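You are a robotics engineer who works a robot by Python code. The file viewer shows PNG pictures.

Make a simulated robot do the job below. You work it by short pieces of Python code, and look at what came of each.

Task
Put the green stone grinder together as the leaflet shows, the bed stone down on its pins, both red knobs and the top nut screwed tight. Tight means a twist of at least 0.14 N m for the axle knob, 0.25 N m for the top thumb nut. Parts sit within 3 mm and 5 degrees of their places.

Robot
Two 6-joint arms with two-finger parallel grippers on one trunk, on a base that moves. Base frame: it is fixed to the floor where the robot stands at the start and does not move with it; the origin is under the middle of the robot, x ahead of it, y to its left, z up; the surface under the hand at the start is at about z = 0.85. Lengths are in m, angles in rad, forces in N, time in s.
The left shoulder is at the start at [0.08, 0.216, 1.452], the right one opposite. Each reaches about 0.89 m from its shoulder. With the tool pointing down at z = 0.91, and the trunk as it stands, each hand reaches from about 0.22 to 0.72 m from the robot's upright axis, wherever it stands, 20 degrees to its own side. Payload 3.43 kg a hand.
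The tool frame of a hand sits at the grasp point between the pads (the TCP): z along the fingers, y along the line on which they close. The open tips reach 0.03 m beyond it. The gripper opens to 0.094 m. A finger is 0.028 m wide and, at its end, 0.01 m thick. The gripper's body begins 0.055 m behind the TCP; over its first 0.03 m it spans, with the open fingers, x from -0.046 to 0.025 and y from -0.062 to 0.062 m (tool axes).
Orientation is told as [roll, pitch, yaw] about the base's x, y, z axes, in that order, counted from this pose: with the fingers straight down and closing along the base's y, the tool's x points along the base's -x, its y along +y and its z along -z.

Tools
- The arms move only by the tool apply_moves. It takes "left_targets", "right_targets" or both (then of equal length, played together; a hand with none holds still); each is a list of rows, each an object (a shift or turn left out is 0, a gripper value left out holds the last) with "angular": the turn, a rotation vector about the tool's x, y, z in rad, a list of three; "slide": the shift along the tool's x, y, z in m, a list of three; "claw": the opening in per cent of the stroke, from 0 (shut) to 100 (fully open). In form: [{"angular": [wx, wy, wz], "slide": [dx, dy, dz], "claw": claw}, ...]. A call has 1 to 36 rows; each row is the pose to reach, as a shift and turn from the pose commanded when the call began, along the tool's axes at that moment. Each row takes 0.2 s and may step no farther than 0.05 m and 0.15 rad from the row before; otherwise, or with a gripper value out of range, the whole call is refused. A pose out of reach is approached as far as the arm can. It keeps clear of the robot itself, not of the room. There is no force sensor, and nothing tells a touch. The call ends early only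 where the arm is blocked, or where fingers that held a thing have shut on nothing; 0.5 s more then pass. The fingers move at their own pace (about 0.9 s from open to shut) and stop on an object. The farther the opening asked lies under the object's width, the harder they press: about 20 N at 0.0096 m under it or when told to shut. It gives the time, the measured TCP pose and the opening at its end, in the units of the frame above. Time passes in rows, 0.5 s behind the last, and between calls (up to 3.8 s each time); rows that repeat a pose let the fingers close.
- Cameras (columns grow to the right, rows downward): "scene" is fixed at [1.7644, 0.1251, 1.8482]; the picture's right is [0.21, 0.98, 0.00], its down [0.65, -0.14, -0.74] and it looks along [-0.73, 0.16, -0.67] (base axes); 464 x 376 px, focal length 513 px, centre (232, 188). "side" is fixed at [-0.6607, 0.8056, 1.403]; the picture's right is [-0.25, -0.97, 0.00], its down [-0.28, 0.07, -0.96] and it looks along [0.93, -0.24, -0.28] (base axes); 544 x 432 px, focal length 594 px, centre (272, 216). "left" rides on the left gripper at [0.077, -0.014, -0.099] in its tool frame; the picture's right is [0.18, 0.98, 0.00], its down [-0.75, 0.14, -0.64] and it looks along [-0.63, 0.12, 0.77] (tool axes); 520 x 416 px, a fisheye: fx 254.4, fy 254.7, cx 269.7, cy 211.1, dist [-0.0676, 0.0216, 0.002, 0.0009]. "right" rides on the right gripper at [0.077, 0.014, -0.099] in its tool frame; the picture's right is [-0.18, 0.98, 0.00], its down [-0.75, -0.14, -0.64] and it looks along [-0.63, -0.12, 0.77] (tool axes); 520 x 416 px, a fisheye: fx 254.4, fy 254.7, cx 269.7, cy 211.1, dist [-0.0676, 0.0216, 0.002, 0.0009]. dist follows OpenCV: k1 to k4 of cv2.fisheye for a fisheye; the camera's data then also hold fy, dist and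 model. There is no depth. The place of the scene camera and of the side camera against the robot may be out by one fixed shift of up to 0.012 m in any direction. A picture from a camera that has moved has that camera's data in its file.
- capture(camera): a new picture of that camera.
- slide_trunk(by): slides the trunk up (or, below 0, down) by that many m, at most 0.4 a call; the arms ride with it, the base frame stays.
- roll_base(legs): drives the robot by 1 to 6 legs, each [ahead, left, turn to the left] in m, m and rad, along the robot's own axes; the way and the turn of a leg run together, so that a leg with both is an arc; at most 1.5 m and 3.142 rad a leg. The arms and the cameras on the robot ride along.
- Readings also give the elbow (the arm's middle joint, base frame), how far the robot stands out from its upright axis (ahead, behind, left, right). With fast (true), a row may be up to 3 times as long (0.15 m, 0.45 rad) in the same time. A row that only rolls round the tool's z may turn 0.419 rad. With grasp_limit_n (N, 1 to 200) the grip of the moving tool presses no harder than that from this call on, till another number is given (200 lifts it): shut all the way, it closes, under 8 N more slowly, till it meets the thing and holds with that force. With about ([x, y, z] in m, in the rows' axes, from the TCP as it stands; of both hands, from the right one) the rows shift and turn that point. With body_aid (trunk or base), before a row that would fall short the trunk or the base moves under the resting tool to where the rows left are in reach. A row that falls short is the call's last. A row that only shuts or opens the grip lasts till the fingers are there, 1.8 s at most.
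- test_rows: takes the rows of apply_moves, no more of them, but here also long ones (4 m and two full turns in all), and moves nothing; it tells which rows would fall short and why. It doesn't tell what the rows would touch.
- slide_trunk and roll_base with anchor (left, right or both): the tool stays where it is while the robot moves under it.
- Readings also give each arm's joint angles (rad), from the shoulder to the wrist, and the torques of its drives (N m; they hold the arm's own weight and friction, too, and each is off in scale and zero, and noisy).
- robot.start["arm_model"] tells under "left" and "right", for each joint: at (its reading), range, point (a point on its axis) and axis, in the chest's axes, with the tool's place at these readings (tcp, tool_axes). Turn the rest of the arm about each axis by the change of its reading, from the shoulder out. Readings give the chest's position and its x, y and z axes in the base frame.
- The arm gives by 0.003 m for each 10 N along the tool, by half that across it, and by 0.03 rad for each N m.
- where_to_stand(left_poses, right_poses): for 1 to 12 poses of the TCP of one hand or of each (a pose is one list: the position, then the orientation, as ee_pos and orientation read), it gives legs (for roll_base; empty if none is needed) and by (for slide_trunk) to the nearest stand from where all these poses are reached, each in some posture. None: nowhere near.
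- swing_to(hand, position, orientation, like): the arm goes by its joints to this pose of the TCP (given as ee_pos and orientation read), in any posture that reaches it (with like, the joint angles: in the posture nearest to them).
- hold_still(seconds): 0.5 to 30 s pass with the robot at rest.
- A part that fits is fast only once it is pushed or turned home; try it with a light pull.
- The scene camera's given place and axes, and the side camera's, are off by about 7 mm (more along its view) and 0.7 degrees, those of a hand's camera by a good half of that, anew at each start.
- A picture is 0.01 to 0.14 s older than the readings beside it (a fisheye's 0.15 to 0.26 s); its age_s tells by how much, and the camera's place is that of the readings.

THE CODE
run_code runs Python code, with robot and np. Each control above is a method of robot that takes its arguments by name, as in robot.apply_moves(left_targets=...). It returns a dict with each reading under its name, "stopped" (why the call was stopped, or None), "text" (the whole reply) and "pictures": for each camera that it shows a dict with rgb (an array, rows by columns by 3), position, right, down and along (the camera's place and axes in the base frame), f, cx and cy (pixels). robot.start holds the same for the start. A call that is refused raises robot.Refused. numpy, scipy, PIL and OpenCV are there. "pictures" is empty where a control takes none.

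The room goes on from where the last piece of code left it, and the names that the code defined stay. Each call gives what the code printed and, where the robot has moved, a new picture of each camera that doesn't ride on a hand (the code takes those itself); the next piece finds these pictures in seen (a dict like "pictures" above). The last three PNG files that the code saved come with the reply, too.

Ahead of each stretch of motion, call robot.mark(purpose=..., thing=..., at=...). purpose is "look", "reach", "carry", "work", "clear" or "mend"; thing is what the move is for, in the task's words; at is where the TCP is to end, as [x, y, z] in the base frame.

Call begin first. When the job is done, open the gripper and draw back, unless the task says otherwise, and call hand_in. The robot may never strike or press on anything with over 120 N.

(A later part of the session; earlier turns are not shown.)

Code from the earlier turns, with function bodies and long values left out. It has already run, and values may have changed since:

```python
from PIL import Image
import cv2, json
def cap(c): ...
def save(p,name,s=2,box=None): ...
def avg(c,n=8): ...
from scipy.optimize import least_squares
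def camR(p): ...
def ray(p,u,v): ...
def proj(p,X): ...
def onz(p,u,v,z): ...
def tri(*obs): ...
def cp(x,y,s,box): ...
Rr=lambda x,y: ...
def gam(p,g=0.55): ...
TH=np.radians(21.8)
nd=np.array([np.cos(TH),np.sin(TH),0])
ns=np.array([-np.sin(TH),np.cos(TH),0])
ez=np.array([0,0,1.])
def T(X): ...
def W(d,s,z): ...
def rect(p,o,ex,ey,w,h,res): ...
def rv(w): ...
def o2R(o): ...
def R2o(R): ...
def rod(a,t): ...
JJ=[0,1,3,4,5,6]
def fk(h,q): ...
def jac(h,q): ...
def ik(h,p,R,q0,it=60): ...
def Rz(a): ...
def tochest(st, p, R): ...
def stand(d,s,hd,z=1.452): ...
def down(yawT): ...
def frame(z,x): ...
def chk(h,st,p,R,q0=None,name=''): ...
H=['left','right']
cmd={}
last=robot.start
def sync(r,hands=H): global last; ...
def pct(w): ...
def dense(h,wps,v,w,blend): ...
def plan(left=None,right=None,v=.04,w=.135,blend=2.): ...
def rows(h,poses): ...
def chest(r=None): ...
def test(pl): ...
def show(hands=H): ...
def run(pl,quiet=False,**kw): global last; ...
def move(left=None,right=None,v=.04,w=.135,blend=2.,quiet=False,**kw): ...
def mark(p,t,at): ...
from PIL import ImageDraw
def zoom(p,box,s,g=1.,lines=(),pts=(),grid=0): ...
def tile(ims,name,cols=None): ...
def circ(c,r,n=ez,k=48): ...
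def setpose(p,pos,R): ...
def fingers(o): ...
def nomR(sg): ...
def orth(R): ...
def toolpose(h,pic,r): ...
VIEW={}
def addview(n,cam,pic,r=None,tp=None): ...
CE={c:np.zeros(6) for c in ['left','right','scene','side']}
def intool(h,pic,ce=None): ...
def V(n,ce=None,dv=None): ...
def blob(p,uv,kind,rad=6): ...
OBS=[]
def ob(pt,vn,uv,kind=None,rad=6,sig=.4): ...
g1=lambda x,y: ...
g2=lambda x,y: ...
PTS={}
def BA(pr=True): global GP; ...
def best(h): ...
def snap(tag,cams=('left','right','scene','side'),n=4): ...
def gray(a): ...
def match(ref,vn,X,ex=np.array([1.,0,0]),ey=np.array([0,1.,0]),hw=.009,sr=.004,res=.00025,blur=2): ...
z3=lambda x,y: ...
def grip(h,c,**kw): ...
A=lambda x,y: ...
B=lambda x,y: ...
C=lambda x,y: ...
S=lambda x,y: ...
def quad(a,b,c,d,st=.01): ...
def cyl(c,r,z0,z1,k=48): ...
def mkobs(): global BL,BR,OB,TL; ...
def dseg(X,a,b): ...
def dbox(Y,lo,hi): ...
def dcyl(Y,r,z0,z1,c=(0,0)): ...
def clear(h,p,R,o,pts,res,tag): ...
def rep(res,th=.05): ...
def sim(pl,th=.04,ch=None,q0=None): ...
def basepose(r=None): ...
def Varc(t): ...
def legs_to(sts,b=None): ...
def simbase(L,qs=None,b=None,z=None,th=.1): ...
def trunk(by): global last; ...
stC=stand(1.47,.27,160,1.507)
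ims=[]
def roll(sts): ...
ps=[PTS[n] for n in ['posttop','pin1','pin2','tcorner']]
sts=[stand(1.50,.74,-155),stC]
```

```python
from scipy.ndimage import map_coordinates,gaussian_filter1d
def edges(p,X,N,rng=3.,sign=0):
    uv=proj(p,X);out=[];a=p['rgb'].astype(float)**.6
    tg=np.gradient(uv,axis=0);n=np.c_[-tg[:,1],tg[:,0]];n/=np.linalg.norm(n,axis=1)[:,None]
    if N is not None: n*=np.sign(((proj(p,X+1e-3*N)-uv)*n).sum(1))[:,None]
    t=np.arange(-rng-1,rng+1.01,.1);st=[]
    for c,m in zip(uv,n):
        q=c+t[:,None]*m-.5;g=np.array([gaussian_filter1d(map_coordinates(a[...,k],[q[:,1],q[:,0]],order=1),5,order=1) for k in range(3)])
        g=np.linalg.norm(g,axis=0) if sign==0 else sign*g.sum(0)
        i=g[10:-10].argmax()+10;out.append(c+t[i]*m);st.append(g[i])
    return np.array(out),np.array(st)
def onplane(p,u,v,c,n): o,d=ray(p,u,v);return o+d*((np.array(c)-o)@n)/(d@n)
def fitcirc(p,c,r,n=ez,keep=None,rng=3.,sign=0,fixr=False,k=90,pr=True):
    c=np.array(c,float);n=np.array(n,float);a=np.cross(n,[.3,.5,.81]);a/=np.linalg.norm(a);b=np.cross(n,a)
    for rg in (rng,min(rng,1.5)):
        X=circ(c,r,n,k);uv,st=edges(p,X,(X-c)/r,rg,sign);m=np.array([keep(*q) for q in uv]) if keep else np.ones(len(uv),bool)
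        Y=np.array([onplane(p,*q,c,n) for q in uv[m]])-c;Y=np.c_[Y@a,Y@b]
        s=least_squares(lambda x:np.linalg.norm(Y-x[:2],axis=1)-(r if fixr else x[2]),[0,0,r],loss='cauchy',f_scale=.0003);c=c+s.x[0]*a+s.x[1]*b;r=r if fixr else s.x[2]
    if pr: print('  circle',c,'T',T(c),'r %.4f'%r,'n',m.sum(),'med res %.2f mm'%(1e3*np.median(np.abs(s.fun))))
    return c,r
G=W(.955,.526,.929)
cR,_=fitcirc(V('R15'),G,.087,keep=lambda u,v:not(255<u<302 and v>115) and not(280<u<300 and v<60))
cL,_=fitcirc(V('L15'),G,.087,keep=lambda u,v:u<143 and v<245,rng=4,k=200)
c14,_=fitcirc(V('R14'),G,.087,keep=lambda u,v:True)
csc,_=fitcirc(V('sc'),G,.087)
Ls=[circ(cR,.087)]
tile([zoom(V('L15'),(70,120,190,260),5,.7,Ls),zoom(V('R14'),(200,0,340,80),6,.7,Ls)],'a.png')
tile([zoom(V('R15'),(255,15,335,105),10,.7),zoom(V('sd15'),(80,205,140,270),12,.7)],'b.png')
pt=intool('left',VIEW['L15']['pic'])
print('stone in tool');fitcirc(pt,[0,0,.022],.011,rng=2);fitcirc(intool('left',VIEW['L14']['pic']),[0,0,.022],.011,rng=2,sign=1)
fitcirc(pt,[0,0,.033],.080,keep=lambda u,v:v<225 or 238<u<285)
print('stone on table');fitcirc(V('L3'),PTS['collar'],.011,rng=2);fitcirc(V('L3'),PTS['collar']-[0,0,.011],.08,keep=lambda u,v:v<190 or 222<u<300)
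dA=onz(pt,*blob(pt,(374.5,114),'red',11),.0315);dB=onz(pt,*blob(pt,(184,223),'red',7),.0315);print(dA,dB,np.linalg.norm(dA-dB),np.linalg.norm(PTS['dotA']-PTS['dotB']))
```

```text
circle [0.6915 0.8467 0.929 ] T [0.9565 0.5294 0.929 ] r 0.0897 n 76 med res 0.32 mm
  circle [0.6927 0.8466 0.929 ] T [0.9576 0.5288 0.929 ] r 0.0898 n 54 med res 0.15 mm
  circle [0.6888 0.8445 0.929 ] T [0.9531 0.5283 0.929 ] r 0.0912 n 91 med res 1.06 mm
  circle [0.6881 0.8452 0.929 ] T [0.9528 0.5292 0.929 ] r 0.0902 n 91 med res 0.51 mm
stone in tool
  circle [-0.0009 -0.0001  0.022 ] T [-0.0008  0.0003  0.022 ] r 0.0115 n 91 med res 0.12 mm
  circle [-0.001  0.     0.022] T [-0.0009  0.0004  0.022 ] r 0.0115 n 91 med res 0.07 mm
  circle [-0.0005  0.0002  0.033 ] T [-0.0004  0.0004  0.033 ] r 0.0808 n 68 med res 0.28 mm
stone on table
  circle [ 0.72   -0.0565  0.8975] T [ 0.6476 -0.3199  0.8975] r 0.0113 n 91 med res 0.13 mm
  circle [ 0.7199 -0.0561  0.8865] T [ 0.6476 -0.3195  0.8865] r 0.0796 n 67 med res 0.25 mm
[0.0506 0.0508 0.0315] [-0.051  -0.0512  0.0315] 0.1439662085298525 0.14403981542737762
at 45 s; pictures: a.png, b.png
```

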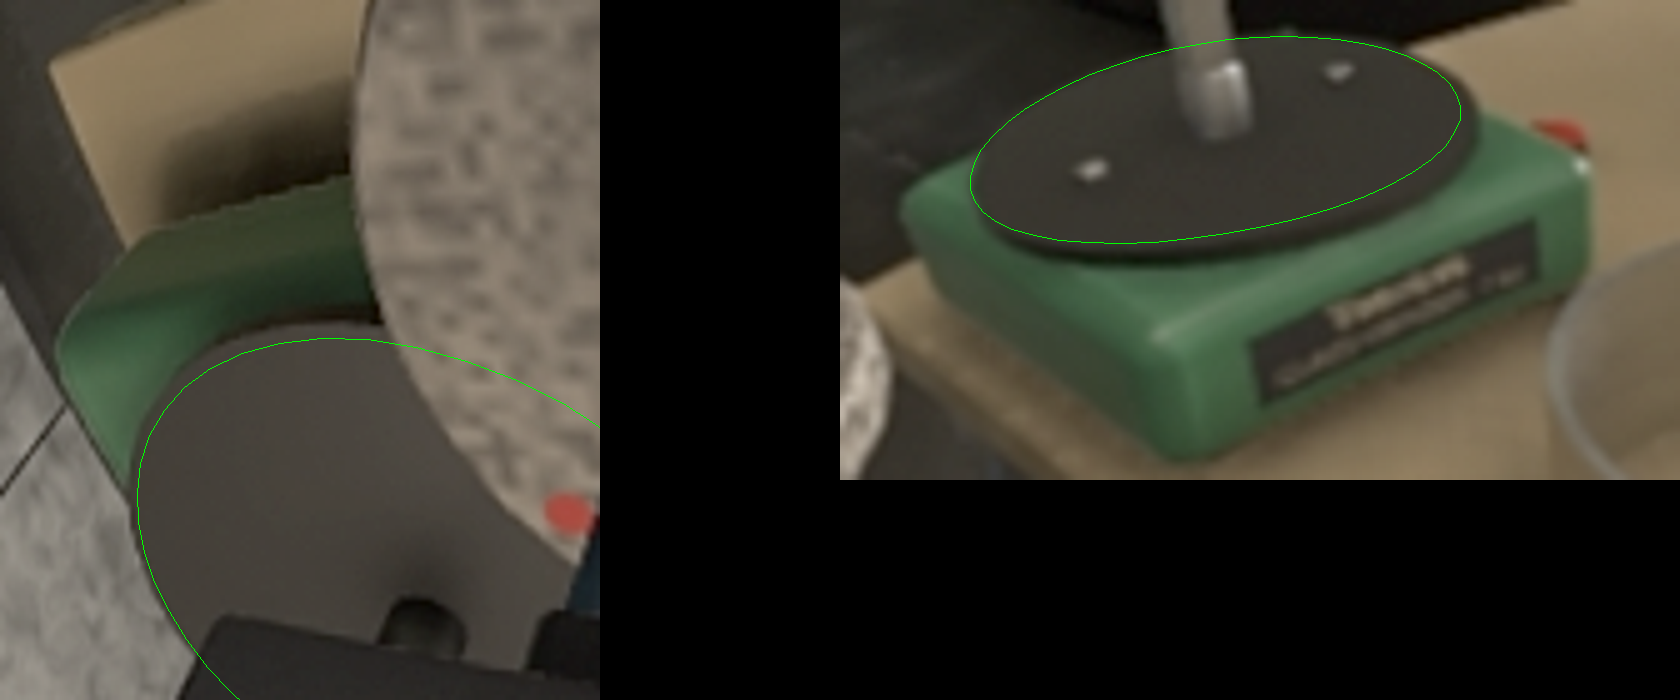

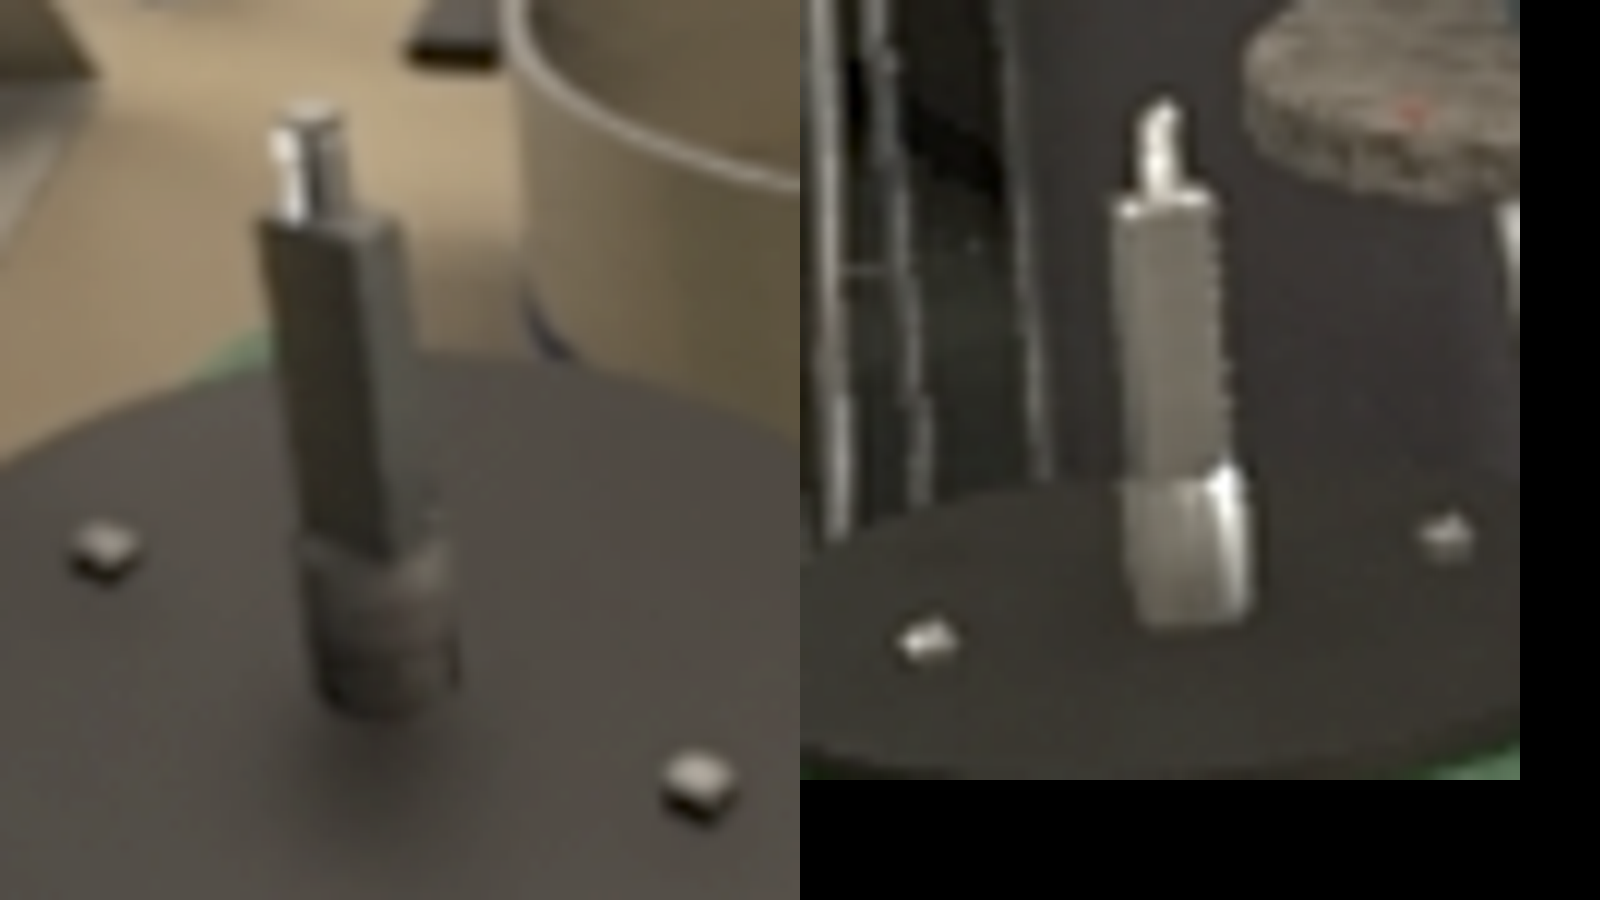

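```python
OBS[:]=[o for o in OBS if not(o[0] in('posttop',) and o[1]=='sd')]
ob('pin1','R14',(242,28.2));ob('pin2','R14',(283,12));ob('pin2','R15',(265.4,69.3),sig=.3);ob('pin1','R15',(324.8,92.6),sig=.3)
ob('posttop','R15',(285.5,26.2));ob('posttop','sd',(110,214.2))
for vn,c in (('R15',cR),('L15',cL),('sc',csc)): ob('disc',vn,proj(V(vn),c)[0],sig=.3)
ob('dB15','L15',(184,223),'red',7);ob('dB15','R15',(194.5,68.5),'red',4);ob('dB15','sd',(130.9,214),sig=.5)
ob('tcorner','L15',(79.8,133.6),sig=.8);ob('tcorner','L14',(403,225),sig=.8)
ob('knob1','R15',(180+326/7,583/7),sig=.6);ob('knob1','sc',A(610,565)[1:],sig=.6);ob('knob1','sd',C(675,378)[1:],sig=.6)
BA()
for n in ('L15','R15'):print(VIEW[n]['d'])
```

```text
rms 0.4325424034611661 max 2.0052642202205857
left [-1.4  1.3  3.4 -0.2  0.5 -4.2] +- [0.6 0.2 1.1 1.2 2.1 1.3]
right [-0.7 -0.4  0.9 -3.  -4.9 -0.9] +- [0.6 0.2 1.1 1.1 1.8 1.3]
scene [-0.2  0.1 -1.1 -1.4 -3.3  0.7] +- [4.4 5.4 5.1 2.7 4.2 2.8]
side [ 1.   1.2  3.6 -2.6 -1.7 -1.3] +- [3.1 3.9 5.1 1.7 3.6 2.4]
GP [ 0.0135  0.0009  0.0296  0.0244  0.0393 -0.0646  0.0243  0.0216 -0.0644  0.014   0.0142  0.0001 -0.      0.    ]
bpin1 [0.598  0.0611 0.9026] T [ 0.578  -0.1654  0.9026] [0.9 0.7 1.5] [('R0', 0.5), ('L2', 0.2), ('sc', 0.9), ('sd', 0.2)]
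bpin2 [0.5447 0.1944 0.9016] T [ 0.5779 -0.0217  0.9016] [1.  1.3 1.9] [('R0', 0.1), ('L1', 0.1)]
bridge [0.5092 0.3808 0.9187] T [0.6142 0.1644 0.9187] [2.6 1.5 1.7] [('sc', 0.1), ('sd', 0.0)]
collar [ 0.7199 -0.0567  0.8968] T [ 0.6473 -0.32    0.8968] [0.9 0.5 1.5] [('R0', 0.2), ('L2', 0.3), ('R2', 0.3), ('sc', 0.3), ('sd', 0.2), ('L3', 0.2)]
dB15 [0.8057 0.7953 0.9932] T [1.0434 0.4392 0.9932] [0.8 0.7 1.1] [('L15', 0.0), ('R15', 0.1), ('sd', 0.4)]
disc [0.6915 0.8459 0.9282] T [0.9562 0.5286 0.9282] [0.9 0.7 1.1] [('R15', 0.1), ('L15', 0.1), ('sc', 0.2)]
dotA [ 0.6657 -0.0091  0.887 ] T [ 0.6147 -0.2557  0.887 ] [0.8 0.5 1.3] [('R0', 0.1), ('L1', 0.1), ('L2', 0.1), ('R2', 0.2), ('sc', 0.2), ('sd', 0.3), ('L3', 0.1)]
dotB [ 0.774  -0.104   0.8869] T [ 0.68   -0.384   0.8869] [1.2 0.7 1.6] [('L2', 0.1), ('sc', 0.2), ('sd', 0.3)]
hub [1.0915 0.0773 0.8865] T [ 1.0421 -0.3336  0.8865] [2.3 1.6 2.6] [('sc', 0.1), ('sd', 0.2)]
knob1 [0.756  0.6975 0.8642] T [0.961  0.3669 0.8642] [1.3 1.2 1.5] [('R15', 0.1), ('sc', 0.2), ('sd', 0.2)]
mark1 [0.5466 0.1376 0.897 ] T [ 0.5586 -0.0753  0.897 ] [1.2 1.3 2.2] [('R0', 0.2), ('L1', 0.3), ('sc', 0.3)]
nut [0.6003 0.2799 0.8672] T [0.6614 0.037  0.8672] [1.2 1.2 1.9] [('sc', 0.2), ('R0', 0.2)]
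pin1 [0.6714 0.8928 0.9338] T [0.955  0.5796 0.9338] [0.9 0.8 1.1] [('sc', 0.4), ('sd', 0.4), ('R7', 1.3), ('R14', 0.3), ('R15', 0.1)]
pin2 [0.7097 0.7958 0.9331] T [0.9545 0.4754 0.9331] [0.8 0.8 1.1] [('sc', 0.5), ('sd', 0.1), ('R7', 0.6), ('R14', 0.1), ('R15', 0.0)]
posttop [0.6907 0.8435 1.0268] T [0.9545 0.5266 1.0268] [1.  1.  1.2] [('sc', 0.3), ('R15', 0.2), ('sd', 0.4)]
roller1 [0.4316 0.4951 0.8844] T [0.5846 0.2994 0.8844] [1.8 1.3 1.7] [('sc', 0.4), ('sd', 0.2), ('L7', 0.2)]
tcorner [0.7869 1.0028 0.8491] T [1.103  0.6388 0.8491] [1.2 1.1 1.4] [('sc', 0.2), ('sd', 0.1), ('L15', 0.1), ('L14', 0.2)]
[-0.0003 -0.0005  0.0002 -0.0001  0.0001  0.0003]
[ 0.0001 -0.      0.      0.0001  0.0001  0.0002]
at 45 s; pictures: none, as the robot has not moved
```

```python
mkobs()
Gd,Gs=.955,.5275
for h in H: cmd[h]=best(h)
Rs=down(134.95)
pl=plan(left=[(W(1.01,.39,1.045),None),(W(.952,.415,1.086),Rs),(W(Gd,Gs,1.087),Rs)],v=.025,blend=1.6);sim(pl)
tx=robot.test_rows(left_targets=rows('left',pl['left']))['text'];print(tx)
if 'short' not in tx:
    mark('carry','bed stone',W(Gd,Gs,.978));run(pl);snap('16')
    tp,tR=best('left');print(T(tp),tR[:,2])
    Ls=[circ(tp+tR@[0,0,z],.08,tR[:,2]) for z in (.033,.049)]
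    zoom(V('L16'),(0,0,520,416),2,.7,pts=[PTS['tcorner'],PTS['knob1']]).save('a.png');zoom(V('R16'),(180,0,380,150),6,.7,Ls).save('b.png');zoom(V('sd16'),(60,150,170,280),8,.7,Ls).save('c.png')
```

```text
[0.8472 0.3151 1.1149] [0.708  0.2561 0.85  ] [ 0.8705 -0.1249  0.85  ] [ 0.9353 -0.2013  1.1149] [ 0.7855 -0.2021  0.85  ] [0.9003 0.254  0.85  ]
sim left 13 rows, end q [-0.53  0.64  1.22  0.   -1.86  0.06] worst margin 0.01 row 5 err 0.0000 dq 0.14
clearances: [(('left', 'held', 'post'), (0.006, 8)), (('left', 'finger', 'post'), (0.027, 10))]
every row is in reach
left T [0.9551 0.526  1.0855] meas-cmd mm [ 0.1 -1.5 -1.5] rot mrad [ 0.7 -2.1  3.2] open 0.0301 q [-0.527  0.637  1.222  0.002 -1.857  0.058] tau [ 0.06 23.11  8.86  0.04  0.01 -0.02]
[0.9554 0.5257 1.0852] [ 0.0012  0.0014 -1.    ]
at 49 s; pictures: scene, side, a.png, b.png, c.png
```

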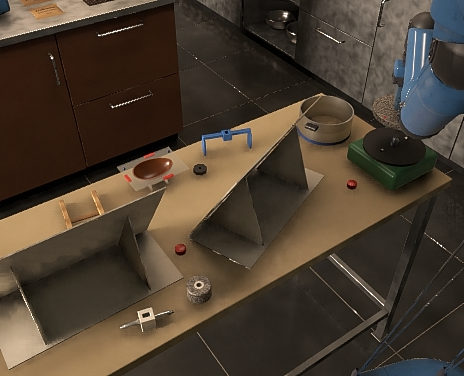

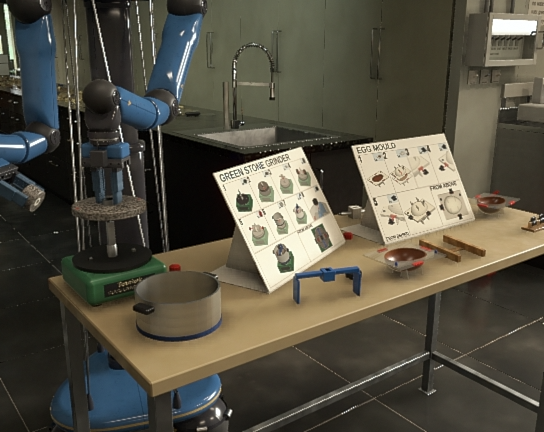

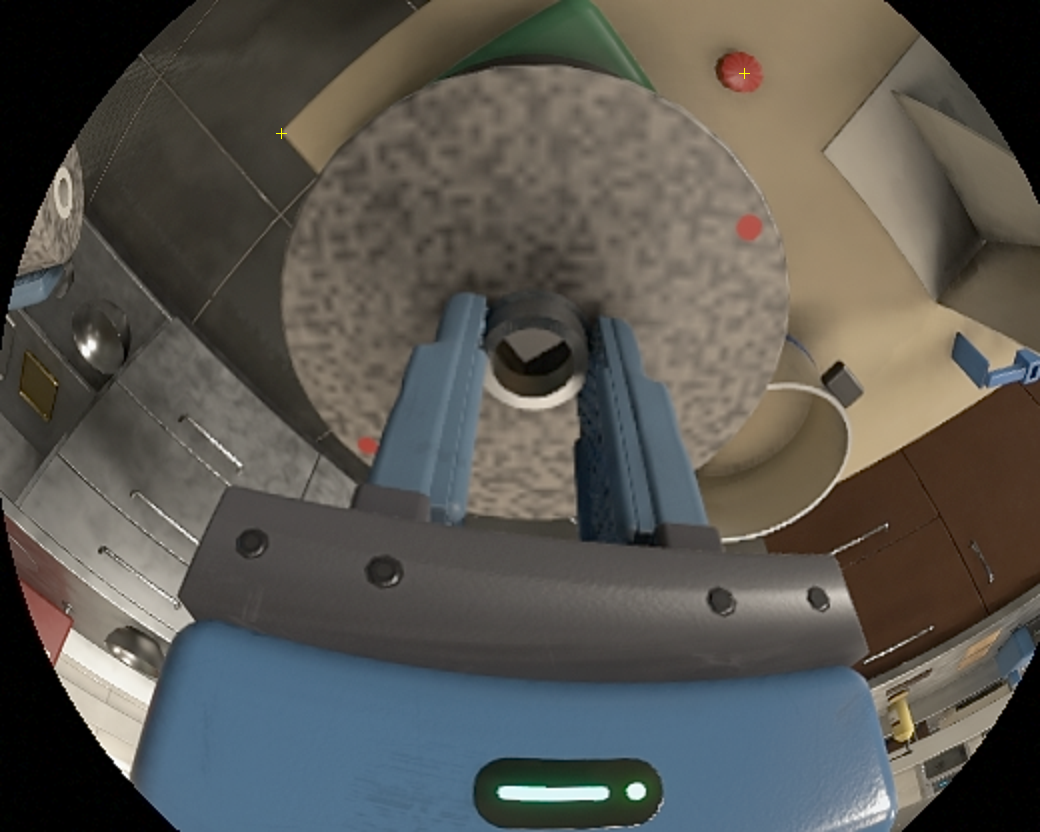

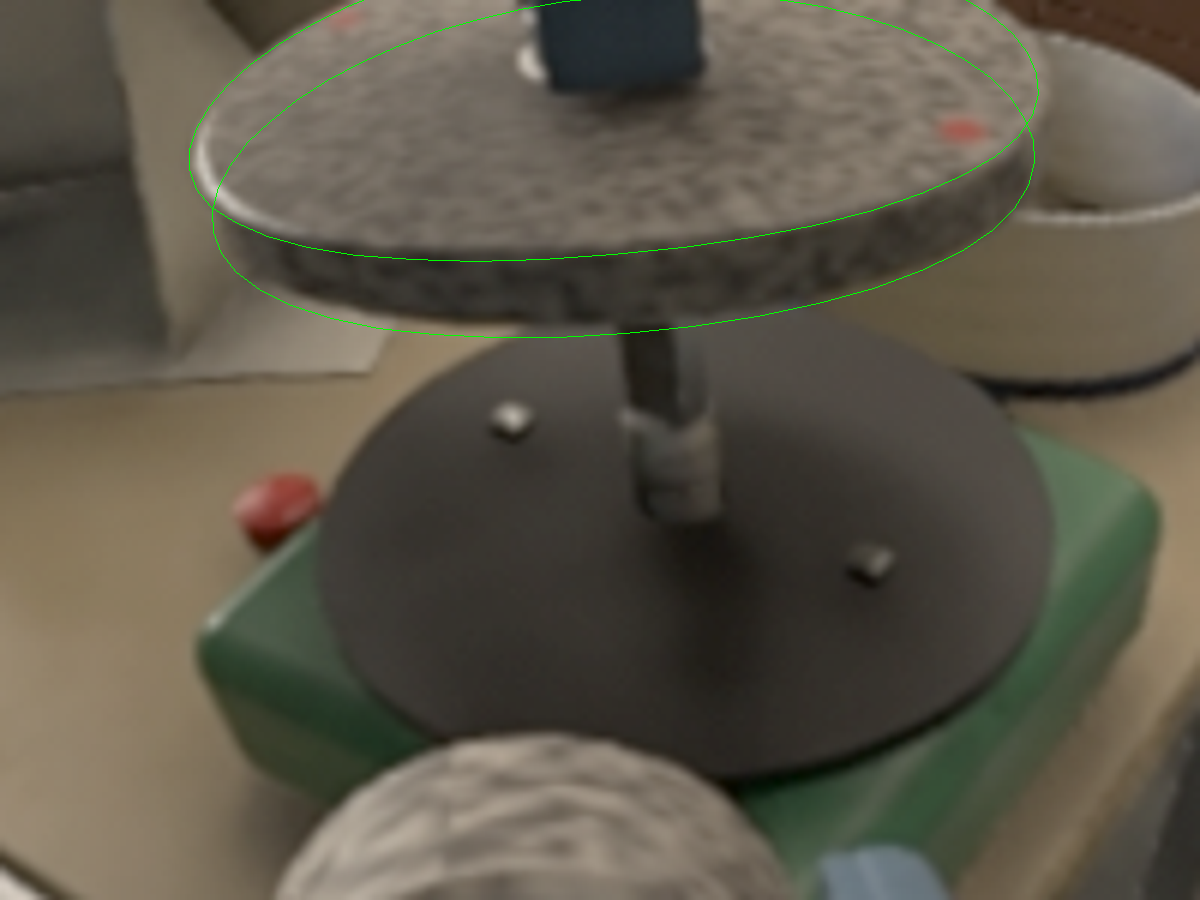

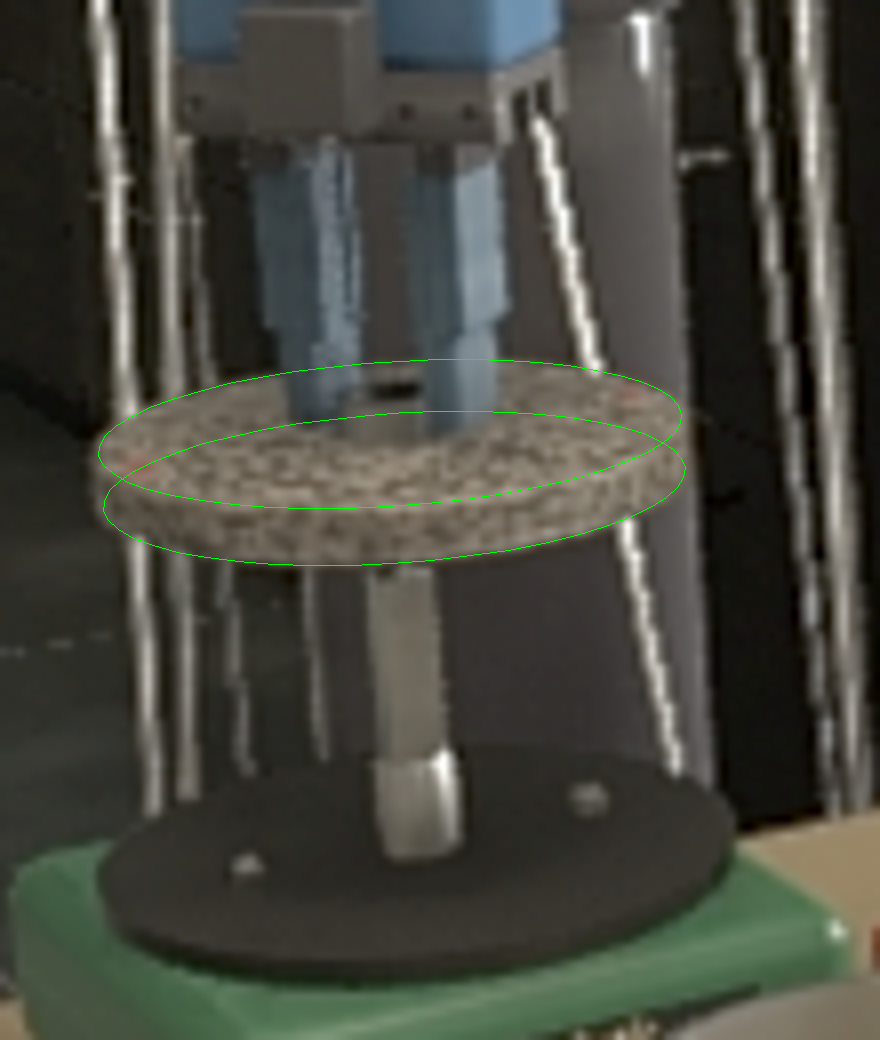

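```python
pR=VIEW['R16']['pic']
ob('dB16','L16',(184,223),'red',7);ob('dA16','L16',(374.5,114),'red',11);ob('knob1','L16',(370.5,37),None,sig=.8);ob('tcorner','L16',(141.2,66.3),sig=.8)
ob('dB16','R15',blob(pR,(180+962/6,131/6),'red',6));ob('dA16','R15',blob(pR,(180+345/6,20/6),'red',4))
ob('dB16','sd',(60+138/8,150+464/8),sig=.6);ob('dA16','sd',(60+629/8,150+396/8),sig=.6)
BA(False)
for n in ['dA16','dB16','pin1','pin2','posttop','disc']:print(n,T(PTS[n]))
sc_=T((PTS['dA16']+PTS['dB16'])/2);Gc=T((PTS['pin1']+PTS['pin2']+PTS['posttop']+PTS['disc'])/4);print(sc_,Gc,T(best('left')[0]))
e=Gc-sc_;p=cmd['left'][0]+W(e[0],e[1],0)
def force(h,r,r0):
    J=jac(h,np.array(r[h+'_joint angles']));dt=(np.array(r[h+'_joint torques'])-r0[h+'_joint torques'])[JJ];w=1/np.array([.2,.4,.25,.1,.1,.03])
    return T(chest(r)[1]@-np.linalg.lstsq(J[:3].T*w[:,None],dt*w,rcond=None)[0])
r0=last
if np.abs(e[:2]).max()<.004:
    move(left=[(p+[0,0,-.012],),(p+[0,0,-.056],)],v=.012);print('F',force('left',last,r0));snap('17')
    pt=intool('left',VIEW['L17']['pic']);zt=best('left')[0][2]-1.027
    zoom(pt,(220,130,320,240),9,.7,[circ([-.0005,0,zt],.004)]).save('a.png');zoom(V('R17'),(180,0,380,150),5,.7).save('b.png')
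```

```text
dA16 [0.9542 0.4541 1.0522]
dB16 [0.9549 0.5988 1.0532]
pin1 [0.9551 0.5796 0.9335]
pin2 [0.9546 0.4754 0.9328]
posttop [0.9546 0.5266 1.0265]
disc [0.9563 0.5286 0.9279]
[0.9545 0.5264 1.0527] [0.9552 0.5275 0.9552] [0.9553 0.5258 1.0857]
left T [0.956  0.526  1.0302] meas-cmd mm [ 0.4 -2.6 -0.8] rot mrad [ 0.  -2.8  3.2] open 0.0301 q [-0.531  0.616  1.082  0.002 -1.698  0.061] tau [ 0.4  23.67  8.71  0.02  0.14 -0.06]
F [ 0.7846 -0.2352  0.1912]
at 50 s; pictures: scene, side, a.png, b.png
```

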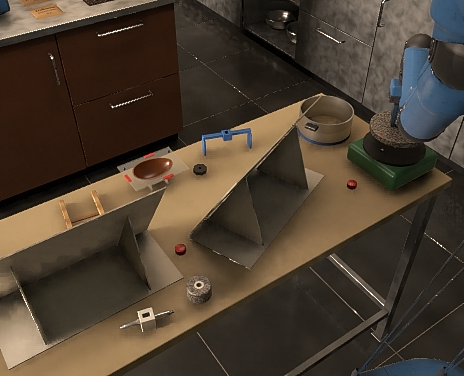

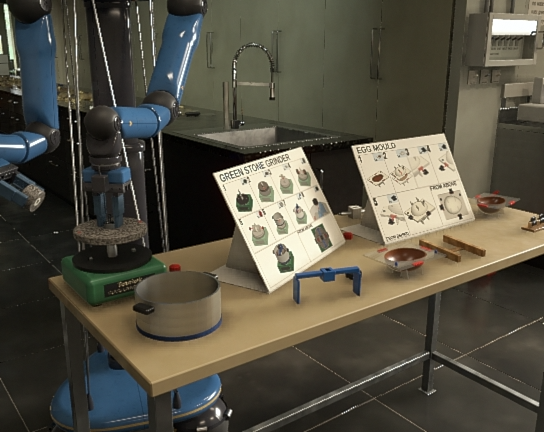

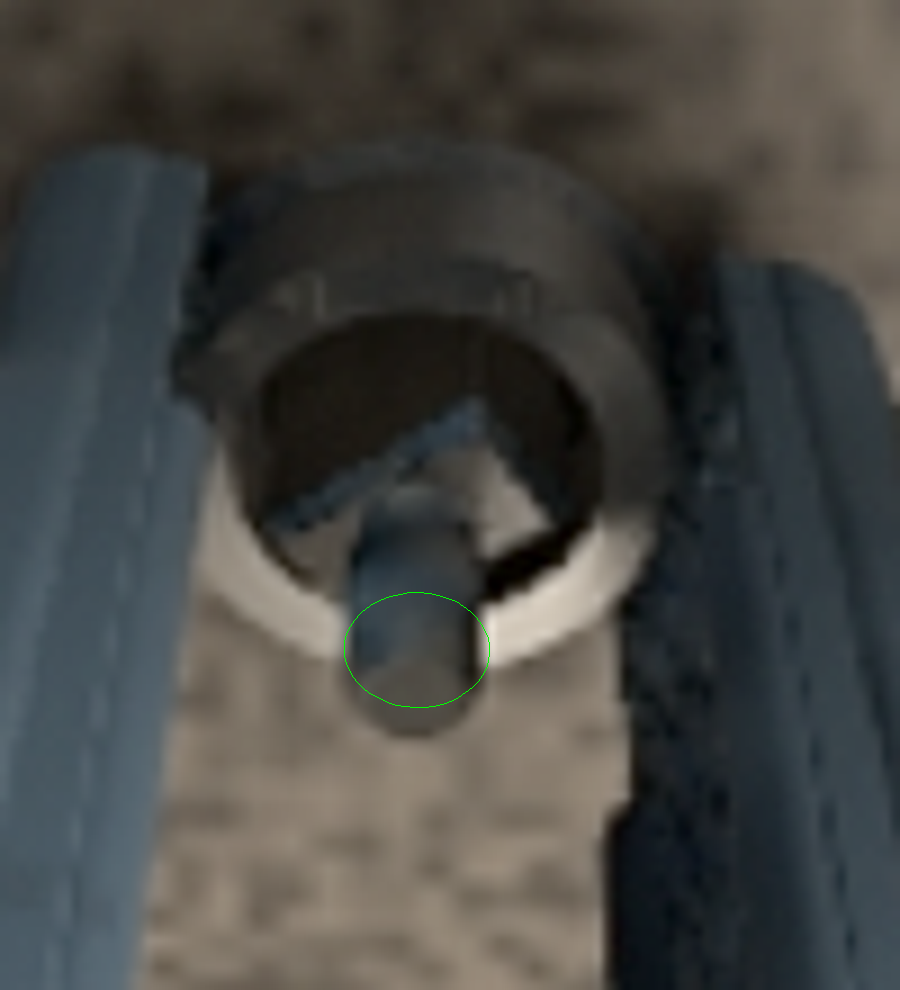

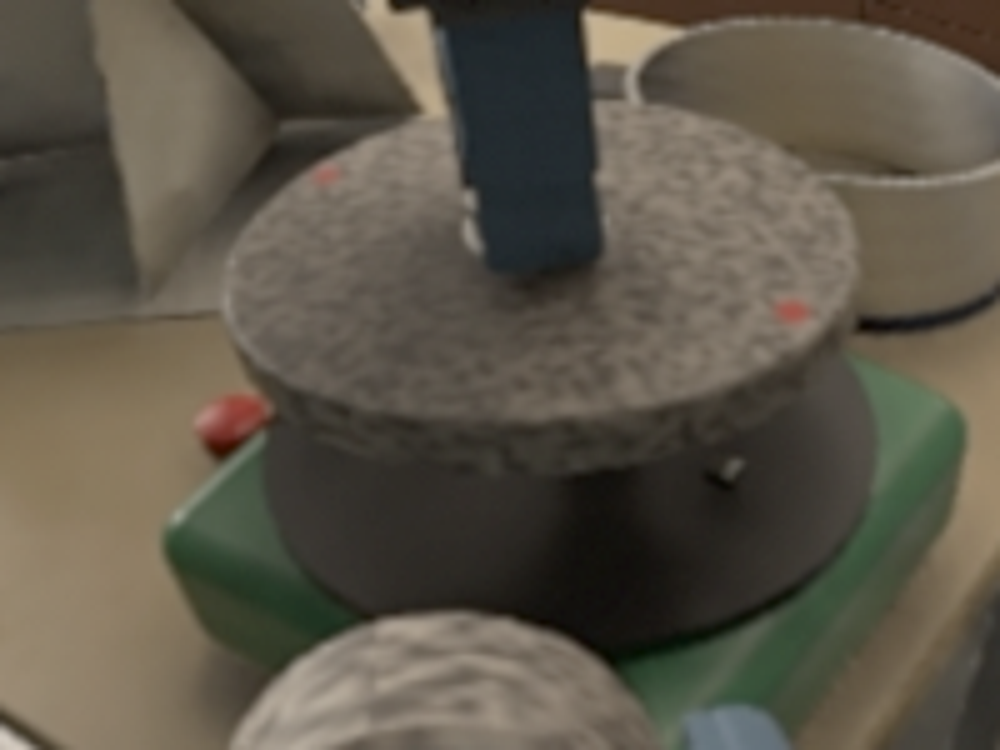

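```python
pR=VIEW['R17']['pic']
ob('dB17','L17',(184,223),'red',7);ob('dA17','L17',(374.5,114),'red',11)
ob('dB17','R15',blob(pR,(180+792/5,312/5),'red',6));ob('dA17','R15',blob(pR,(180+327/5,175/5),'red',4))
ob('posttop','L17',(220+414/9,130+679/9),sig=.5)
BA(False)
for n in ['dA16','dB16','dA17','dB17','pin1','pin2','posttop','disc']:print(n,T(PTS[n]),[(o[1],round(float(np.linalg.norm(proj(V(o[1]),PTS[n])[0]-o[2])),1)) for o in OBS if o[0]==n])
sc_=T((PTS['dA17']+PTS['dB17'])/2);Gc=T((PTS['pin1']+PTS['pin2']+PTS['posttop']+PTS['disc'])/4);print(sc_,Gc,T(best('left')[0]),CE['left'])
print(np.abs(gray(VIEW['R15']['pic']['rgb'])-gray(pR))[20:60,380:430].mean(), cv2.phaseCorrelate(gray(VIEW['R15']['pic']['rgb'])[10:120,360:440],gray(pR)[10:120,360:440]))
pt=intool('left',VIEW['L17']['pic'])
for z in (.014,.016,.018,.02):
    cs=[onz(pt,220+x/9,130+y/9,z) for x,y in [(478,440),(555,528),(275,548)]];print(z,cs,(cs[1]+cs[2])/2,np.linalg.norm(cs[0]-cs[1]),np.linalg.norm(cs[0]-cs[2]))
for n,x,y in [('sd',(1128-800)/12+80,205+210/12),('sd',(1185-800)/12+80,205+480/12),('R15',255+35.5,15+23.2),('R15',255+38,15+53)]:
    o_,d_=ray(V(n),x,y);g=W(.955,.5275,0);t=((g-o_)[:2]@d_[:2])/(d_[:2]@d_[:2]);print(n,T(o_+t*d_))
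```

```text
dA16 [0.9541 0.4542 1.0524] [('L16', 0.1), ('R15', 0.1), ('sd', 0.6)]
dB16 [0.9548 0.599  1.0534] [('L16', 0.1), ('R15', 0.1), ('sd', 0.4)]
dA17 [0.9557 0.4537 0.9966] [('L17', 0.0), ('R15', 0.1)]
dB17 [0.9561 0.5989 0.9973] [('L17', 0.1), ('R15', 0.2)]
pin1 [0.9549 0.5798 0.9338] [('sc', 0.4), ('sd', 0.4), ('R7', 1.3), ('R14', 0.3), ('R15', 0.1)]
pin2 [0.9545 0.4756 0.9331] [('sc', 0.5), ('sd', 0.2), ('R7', 0.5), ('R14', 0.1), ('R15', 0.0)]
posttop [0.9549 0.527  1.0269] [('sc', 0.4), ('R15', 0.2), ('sd', 0.5), ('L17', 0.1)]
disc [0.9562 0.5288 0.9281] [('R15', 0.1), ('L15', 0.1), ('sc', 0.1)]
[0.9559 0.5263 0.9969] [0.9551 0.5278 0.9555] [0.9567 0.5256 1.0302] [-0.0013  0.0013  0.0033 -0.0004  0.0006 -0.0043]
Traceback (most recent call last):
  File "code33", line 9, in <module>
    print(np.abs(gray(VIEW['R15']['pic']['rgb'])-gray(pR))[20:60,380:430].mean(), cv2.phaseCorrelate(gray(VIEW['R15']['pic']['rgb'])[10:120,360:440],gray(pR)[10:120,360:440]))
                                                 ~~~~^^^^
  File "code13", line 2, in gray
    def gray(a): return cv2.cvtColor(a,cv2.COLOR_RGB2GRAY).astype(np.float32)
                        ~~~~~~~~~~~~^^^^^^^^^^^^^^^^^^^^^^
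cv2.error: OpenCV(4.12.0) :-1: error: (-5:Bad argument) in function 'cvtColor'
> Overload resolution failed:
>  - src is not a numpy array, neither a scalar
>  - Expected Ptr<cv::UMat> for argument 'src'
at 50 s; pictures: none, as the robot has not moved
```

```python
r0=last;p=cmd['left'][0]+W(-.001,.0012,0)
move(left=[(p+[0,0,-.012],None,None,.012),(p+[0,0,-.04],None,None,.007),(p+[0,0,-.0505],None,None,.004)]);print('F',force('left',last,r0));snap('18')
def dots(tag):
    pR=VIEW['R'+tag]['pic'];pL=VIEW['L'+tag]['pic'];o=[]
    for s_,rad in ((-.072,10),(.072,7)):
        X=W(.955,.5275+s_,best('left')[0][2]-.033)
        o.append(tri((V('R15'),*blob(pR,proj(V('R15'),X)[0],'red',6)),(V('L'+tag),*blob(pL,proj(V('L'+tag),X)[0],'red',rad))));print(T(o[-1][0]),o[-1][1])
dots('18')
zoom(V('L18'),(130,20,410,300),3,.7).save('a.png');zoom(V('R18'),(180,0,380,150),6,.7).save('b.png');zoom(V('sd18'),(60,200,170,290),9,.7).save('c.png')
```

```text
left T [0.9551 0.5274 0.9807] meas-cmd mm [ 0.5 -2.4  0.2] rot mrad [ 0.  -2.8  3.2] open 0.0301 q [-0.531  0.642  0.88   0.002 -1.522  0.059] tau [ 0.42 24.34  8.77 -0.08  0.34 -0.02]
F [ 0.8047 -0.619   0.1359]
[0.955  0.4561 0.9495] [0.0003, 0.0003]
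[0.955  0.6003 0.9465] [0.0003, 0.0003]
at 53 s; pictures: scene, side, a.png, b.png, c.png
```

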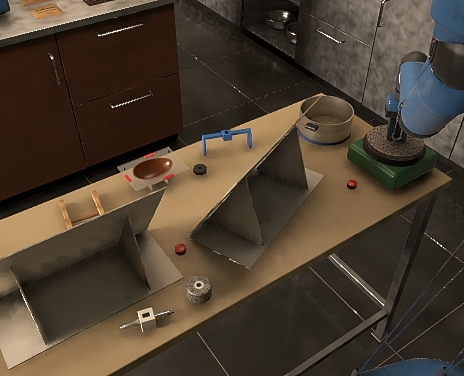

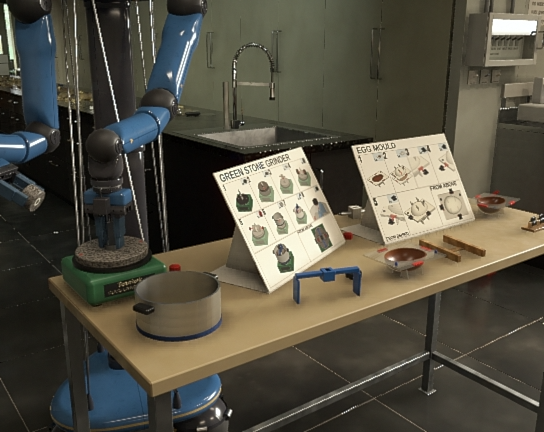

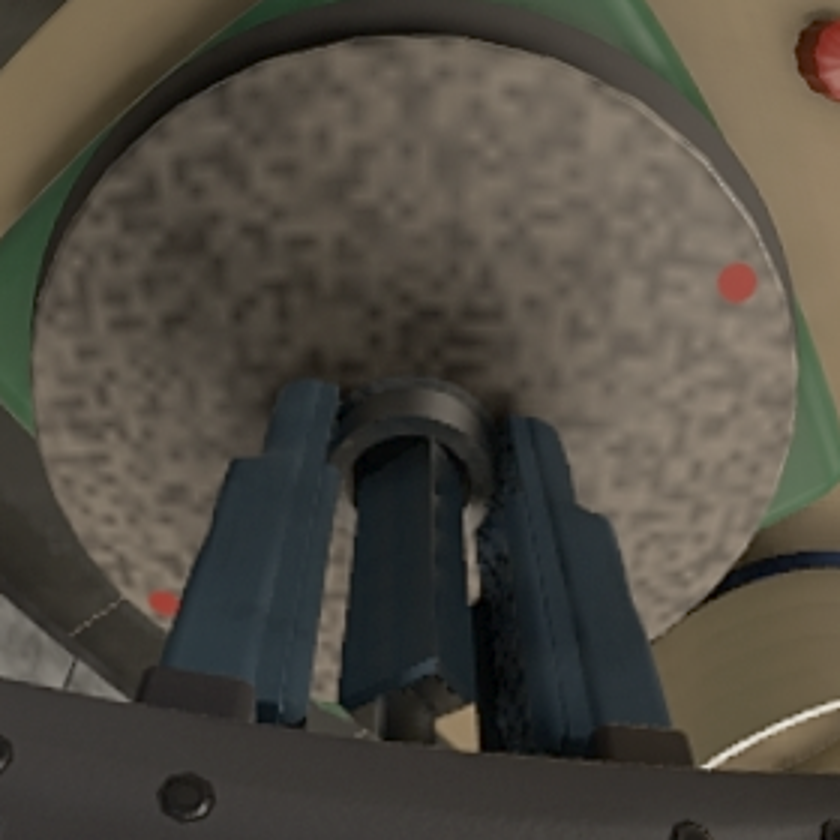

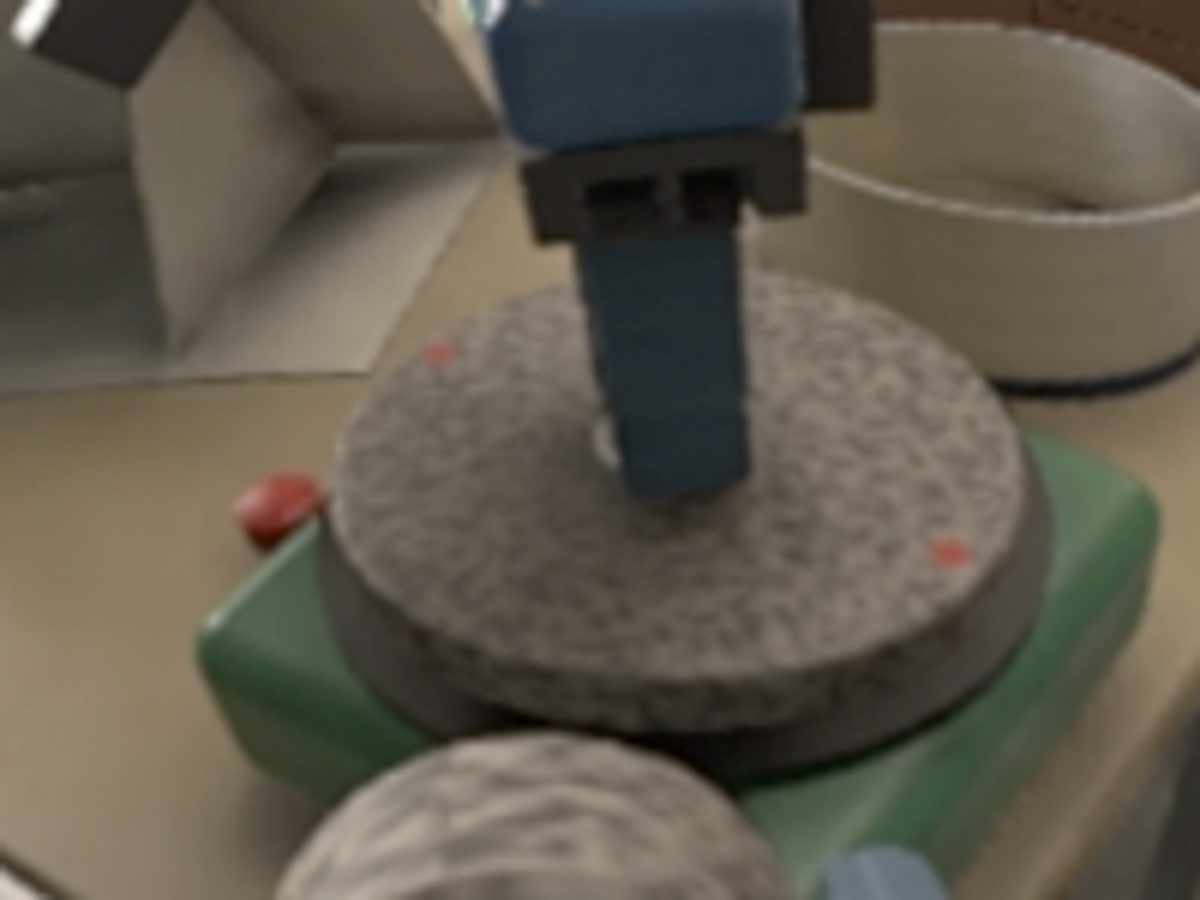

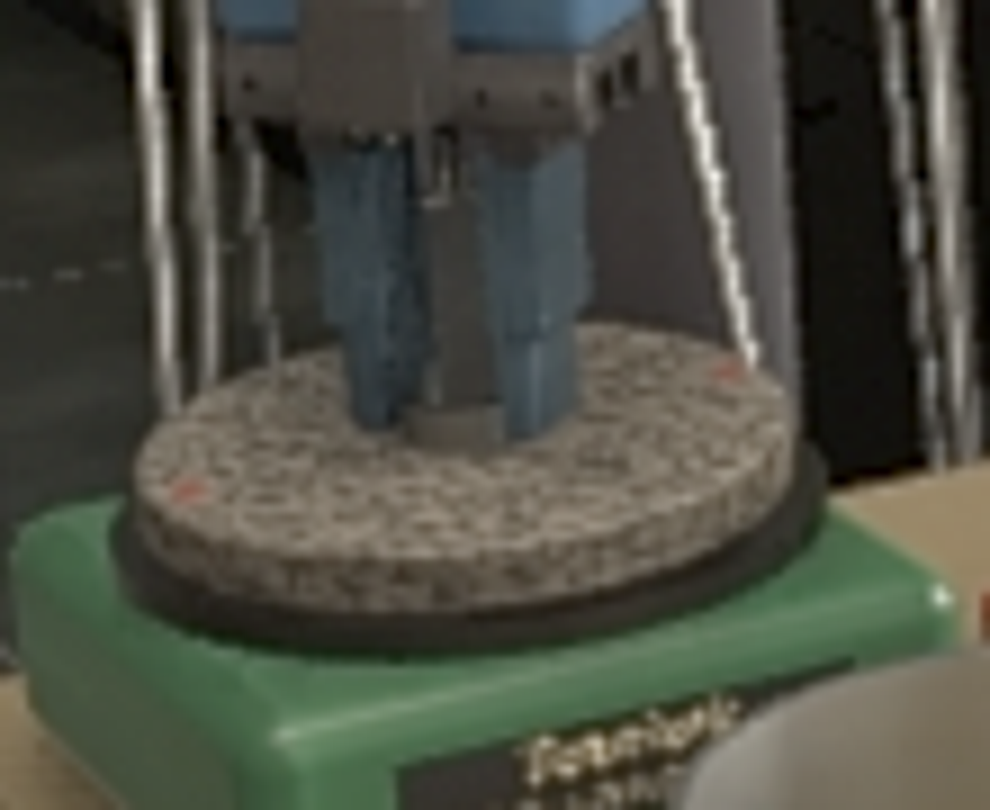

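```python
pt=intool('left',VIEW['L18']['pic']);p17=intool('left',VIEW['L17']['pic'])
# stone pose change in the hand from texture
Xs=[];U=[]
for rr in (.035,.05,.065):
    for a in np.radians(np.arange(-105,106,15)):
        X=np.array([rr*np.cos(a),rr*np.sin(a),.0328]);uv,s_=match(p17,pt,X,hw=.007)
        if s_>.93:Xs.append(X);U.append(uv)
Xs=np.array(Xs);U=np.array(U);c_=np.array([0,0,.0328])
s=least_squares(lambda x:(proj(pt,(Xs-c_)@rv(x[3:]).T+c_+x[:3])-U).ravel(),np.zeros(6),loss='soft_l1',f_scale=.2);print(len(Xs),s.x*1e3,np.abs(s.fun).mean())
tp,tR=best('left');print('tilt vec T',T(tR@s.x[3:]),'centre',T(tp+tR@(c_+s.x[:3]+[-.0006,0,0])))
fitcirc(V('L18'),W(.955,.5275,.929),.09,keep=lambda u,v:v<100,fixr=True,k=200)
fitcirc(V('L18'),W(.955,.5275,.929),.09,keep=lambda u,v:v<100,k=200)
fitcirc(V('L18'),W(.955,.5275,.947),.0805,keep=lambda u,v:v<230,k=200)
def top(p,c,z,hw,res,g=.7): return Image.fromarray(rect(gam(p,g),W(c[0]+hw,c[1]+hw,z),-ns,-nd,2*hw,2*hw,res))
def grid(im,hw,res,vals):
    d=ImageDraw.Draw(im)
    for v in vals: x=(hw-v)/res;d.line([(x,0),(x,im.height)],fill=(255,255,0));d.line([(0,x),(im.width,x)],fill=(255,255,0))
    return im
grid(top(V('L18'),(Gd,Gs),.915,.13,.00025),.13,.00025,[-.1,0,.1]).save('a.png')
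grid(top(V('R15'),(Gd,Gs),.9335,.1,.0002),.1,.0002,[-.052,0,.052]).save('b.png')
tile([grid(top(V('L17'),(Gd,Gs),1.011,.02,.00006,.5),.02,.00006,[0]),grid(top(V('L18'),(Gd,Gs),1.011,.02,.00006,.5),.02,.00006,[0])],'c.png')
```

```text
44 [ 0.2513 -0.0202 -0.0062 -0.6146 36.1286 -1.6686] 0.08381080155502102
tilt vec T [-0.026  -0.0251  0.0016] centre [0.9548 0.5283 0.9477]
  circle [0.6906 0.8448 0.929 ] T [0.9549 0.528  0.929 ] r 0.0900 n 66 med res 0.14 mm
  circle [0.6912 0.8446 0.929 ] T [0.9554 0.5275 0.929 ] r 0.0894 n 66 med res 0.09 mm
  circle [0.6911 0.8445 0.947 ] T [0.9553 0.5275 0.947 ] r 0.0805 n 144 med res 0.25 mm
at 53 s; pictures: a.png, b.png, c.png
```

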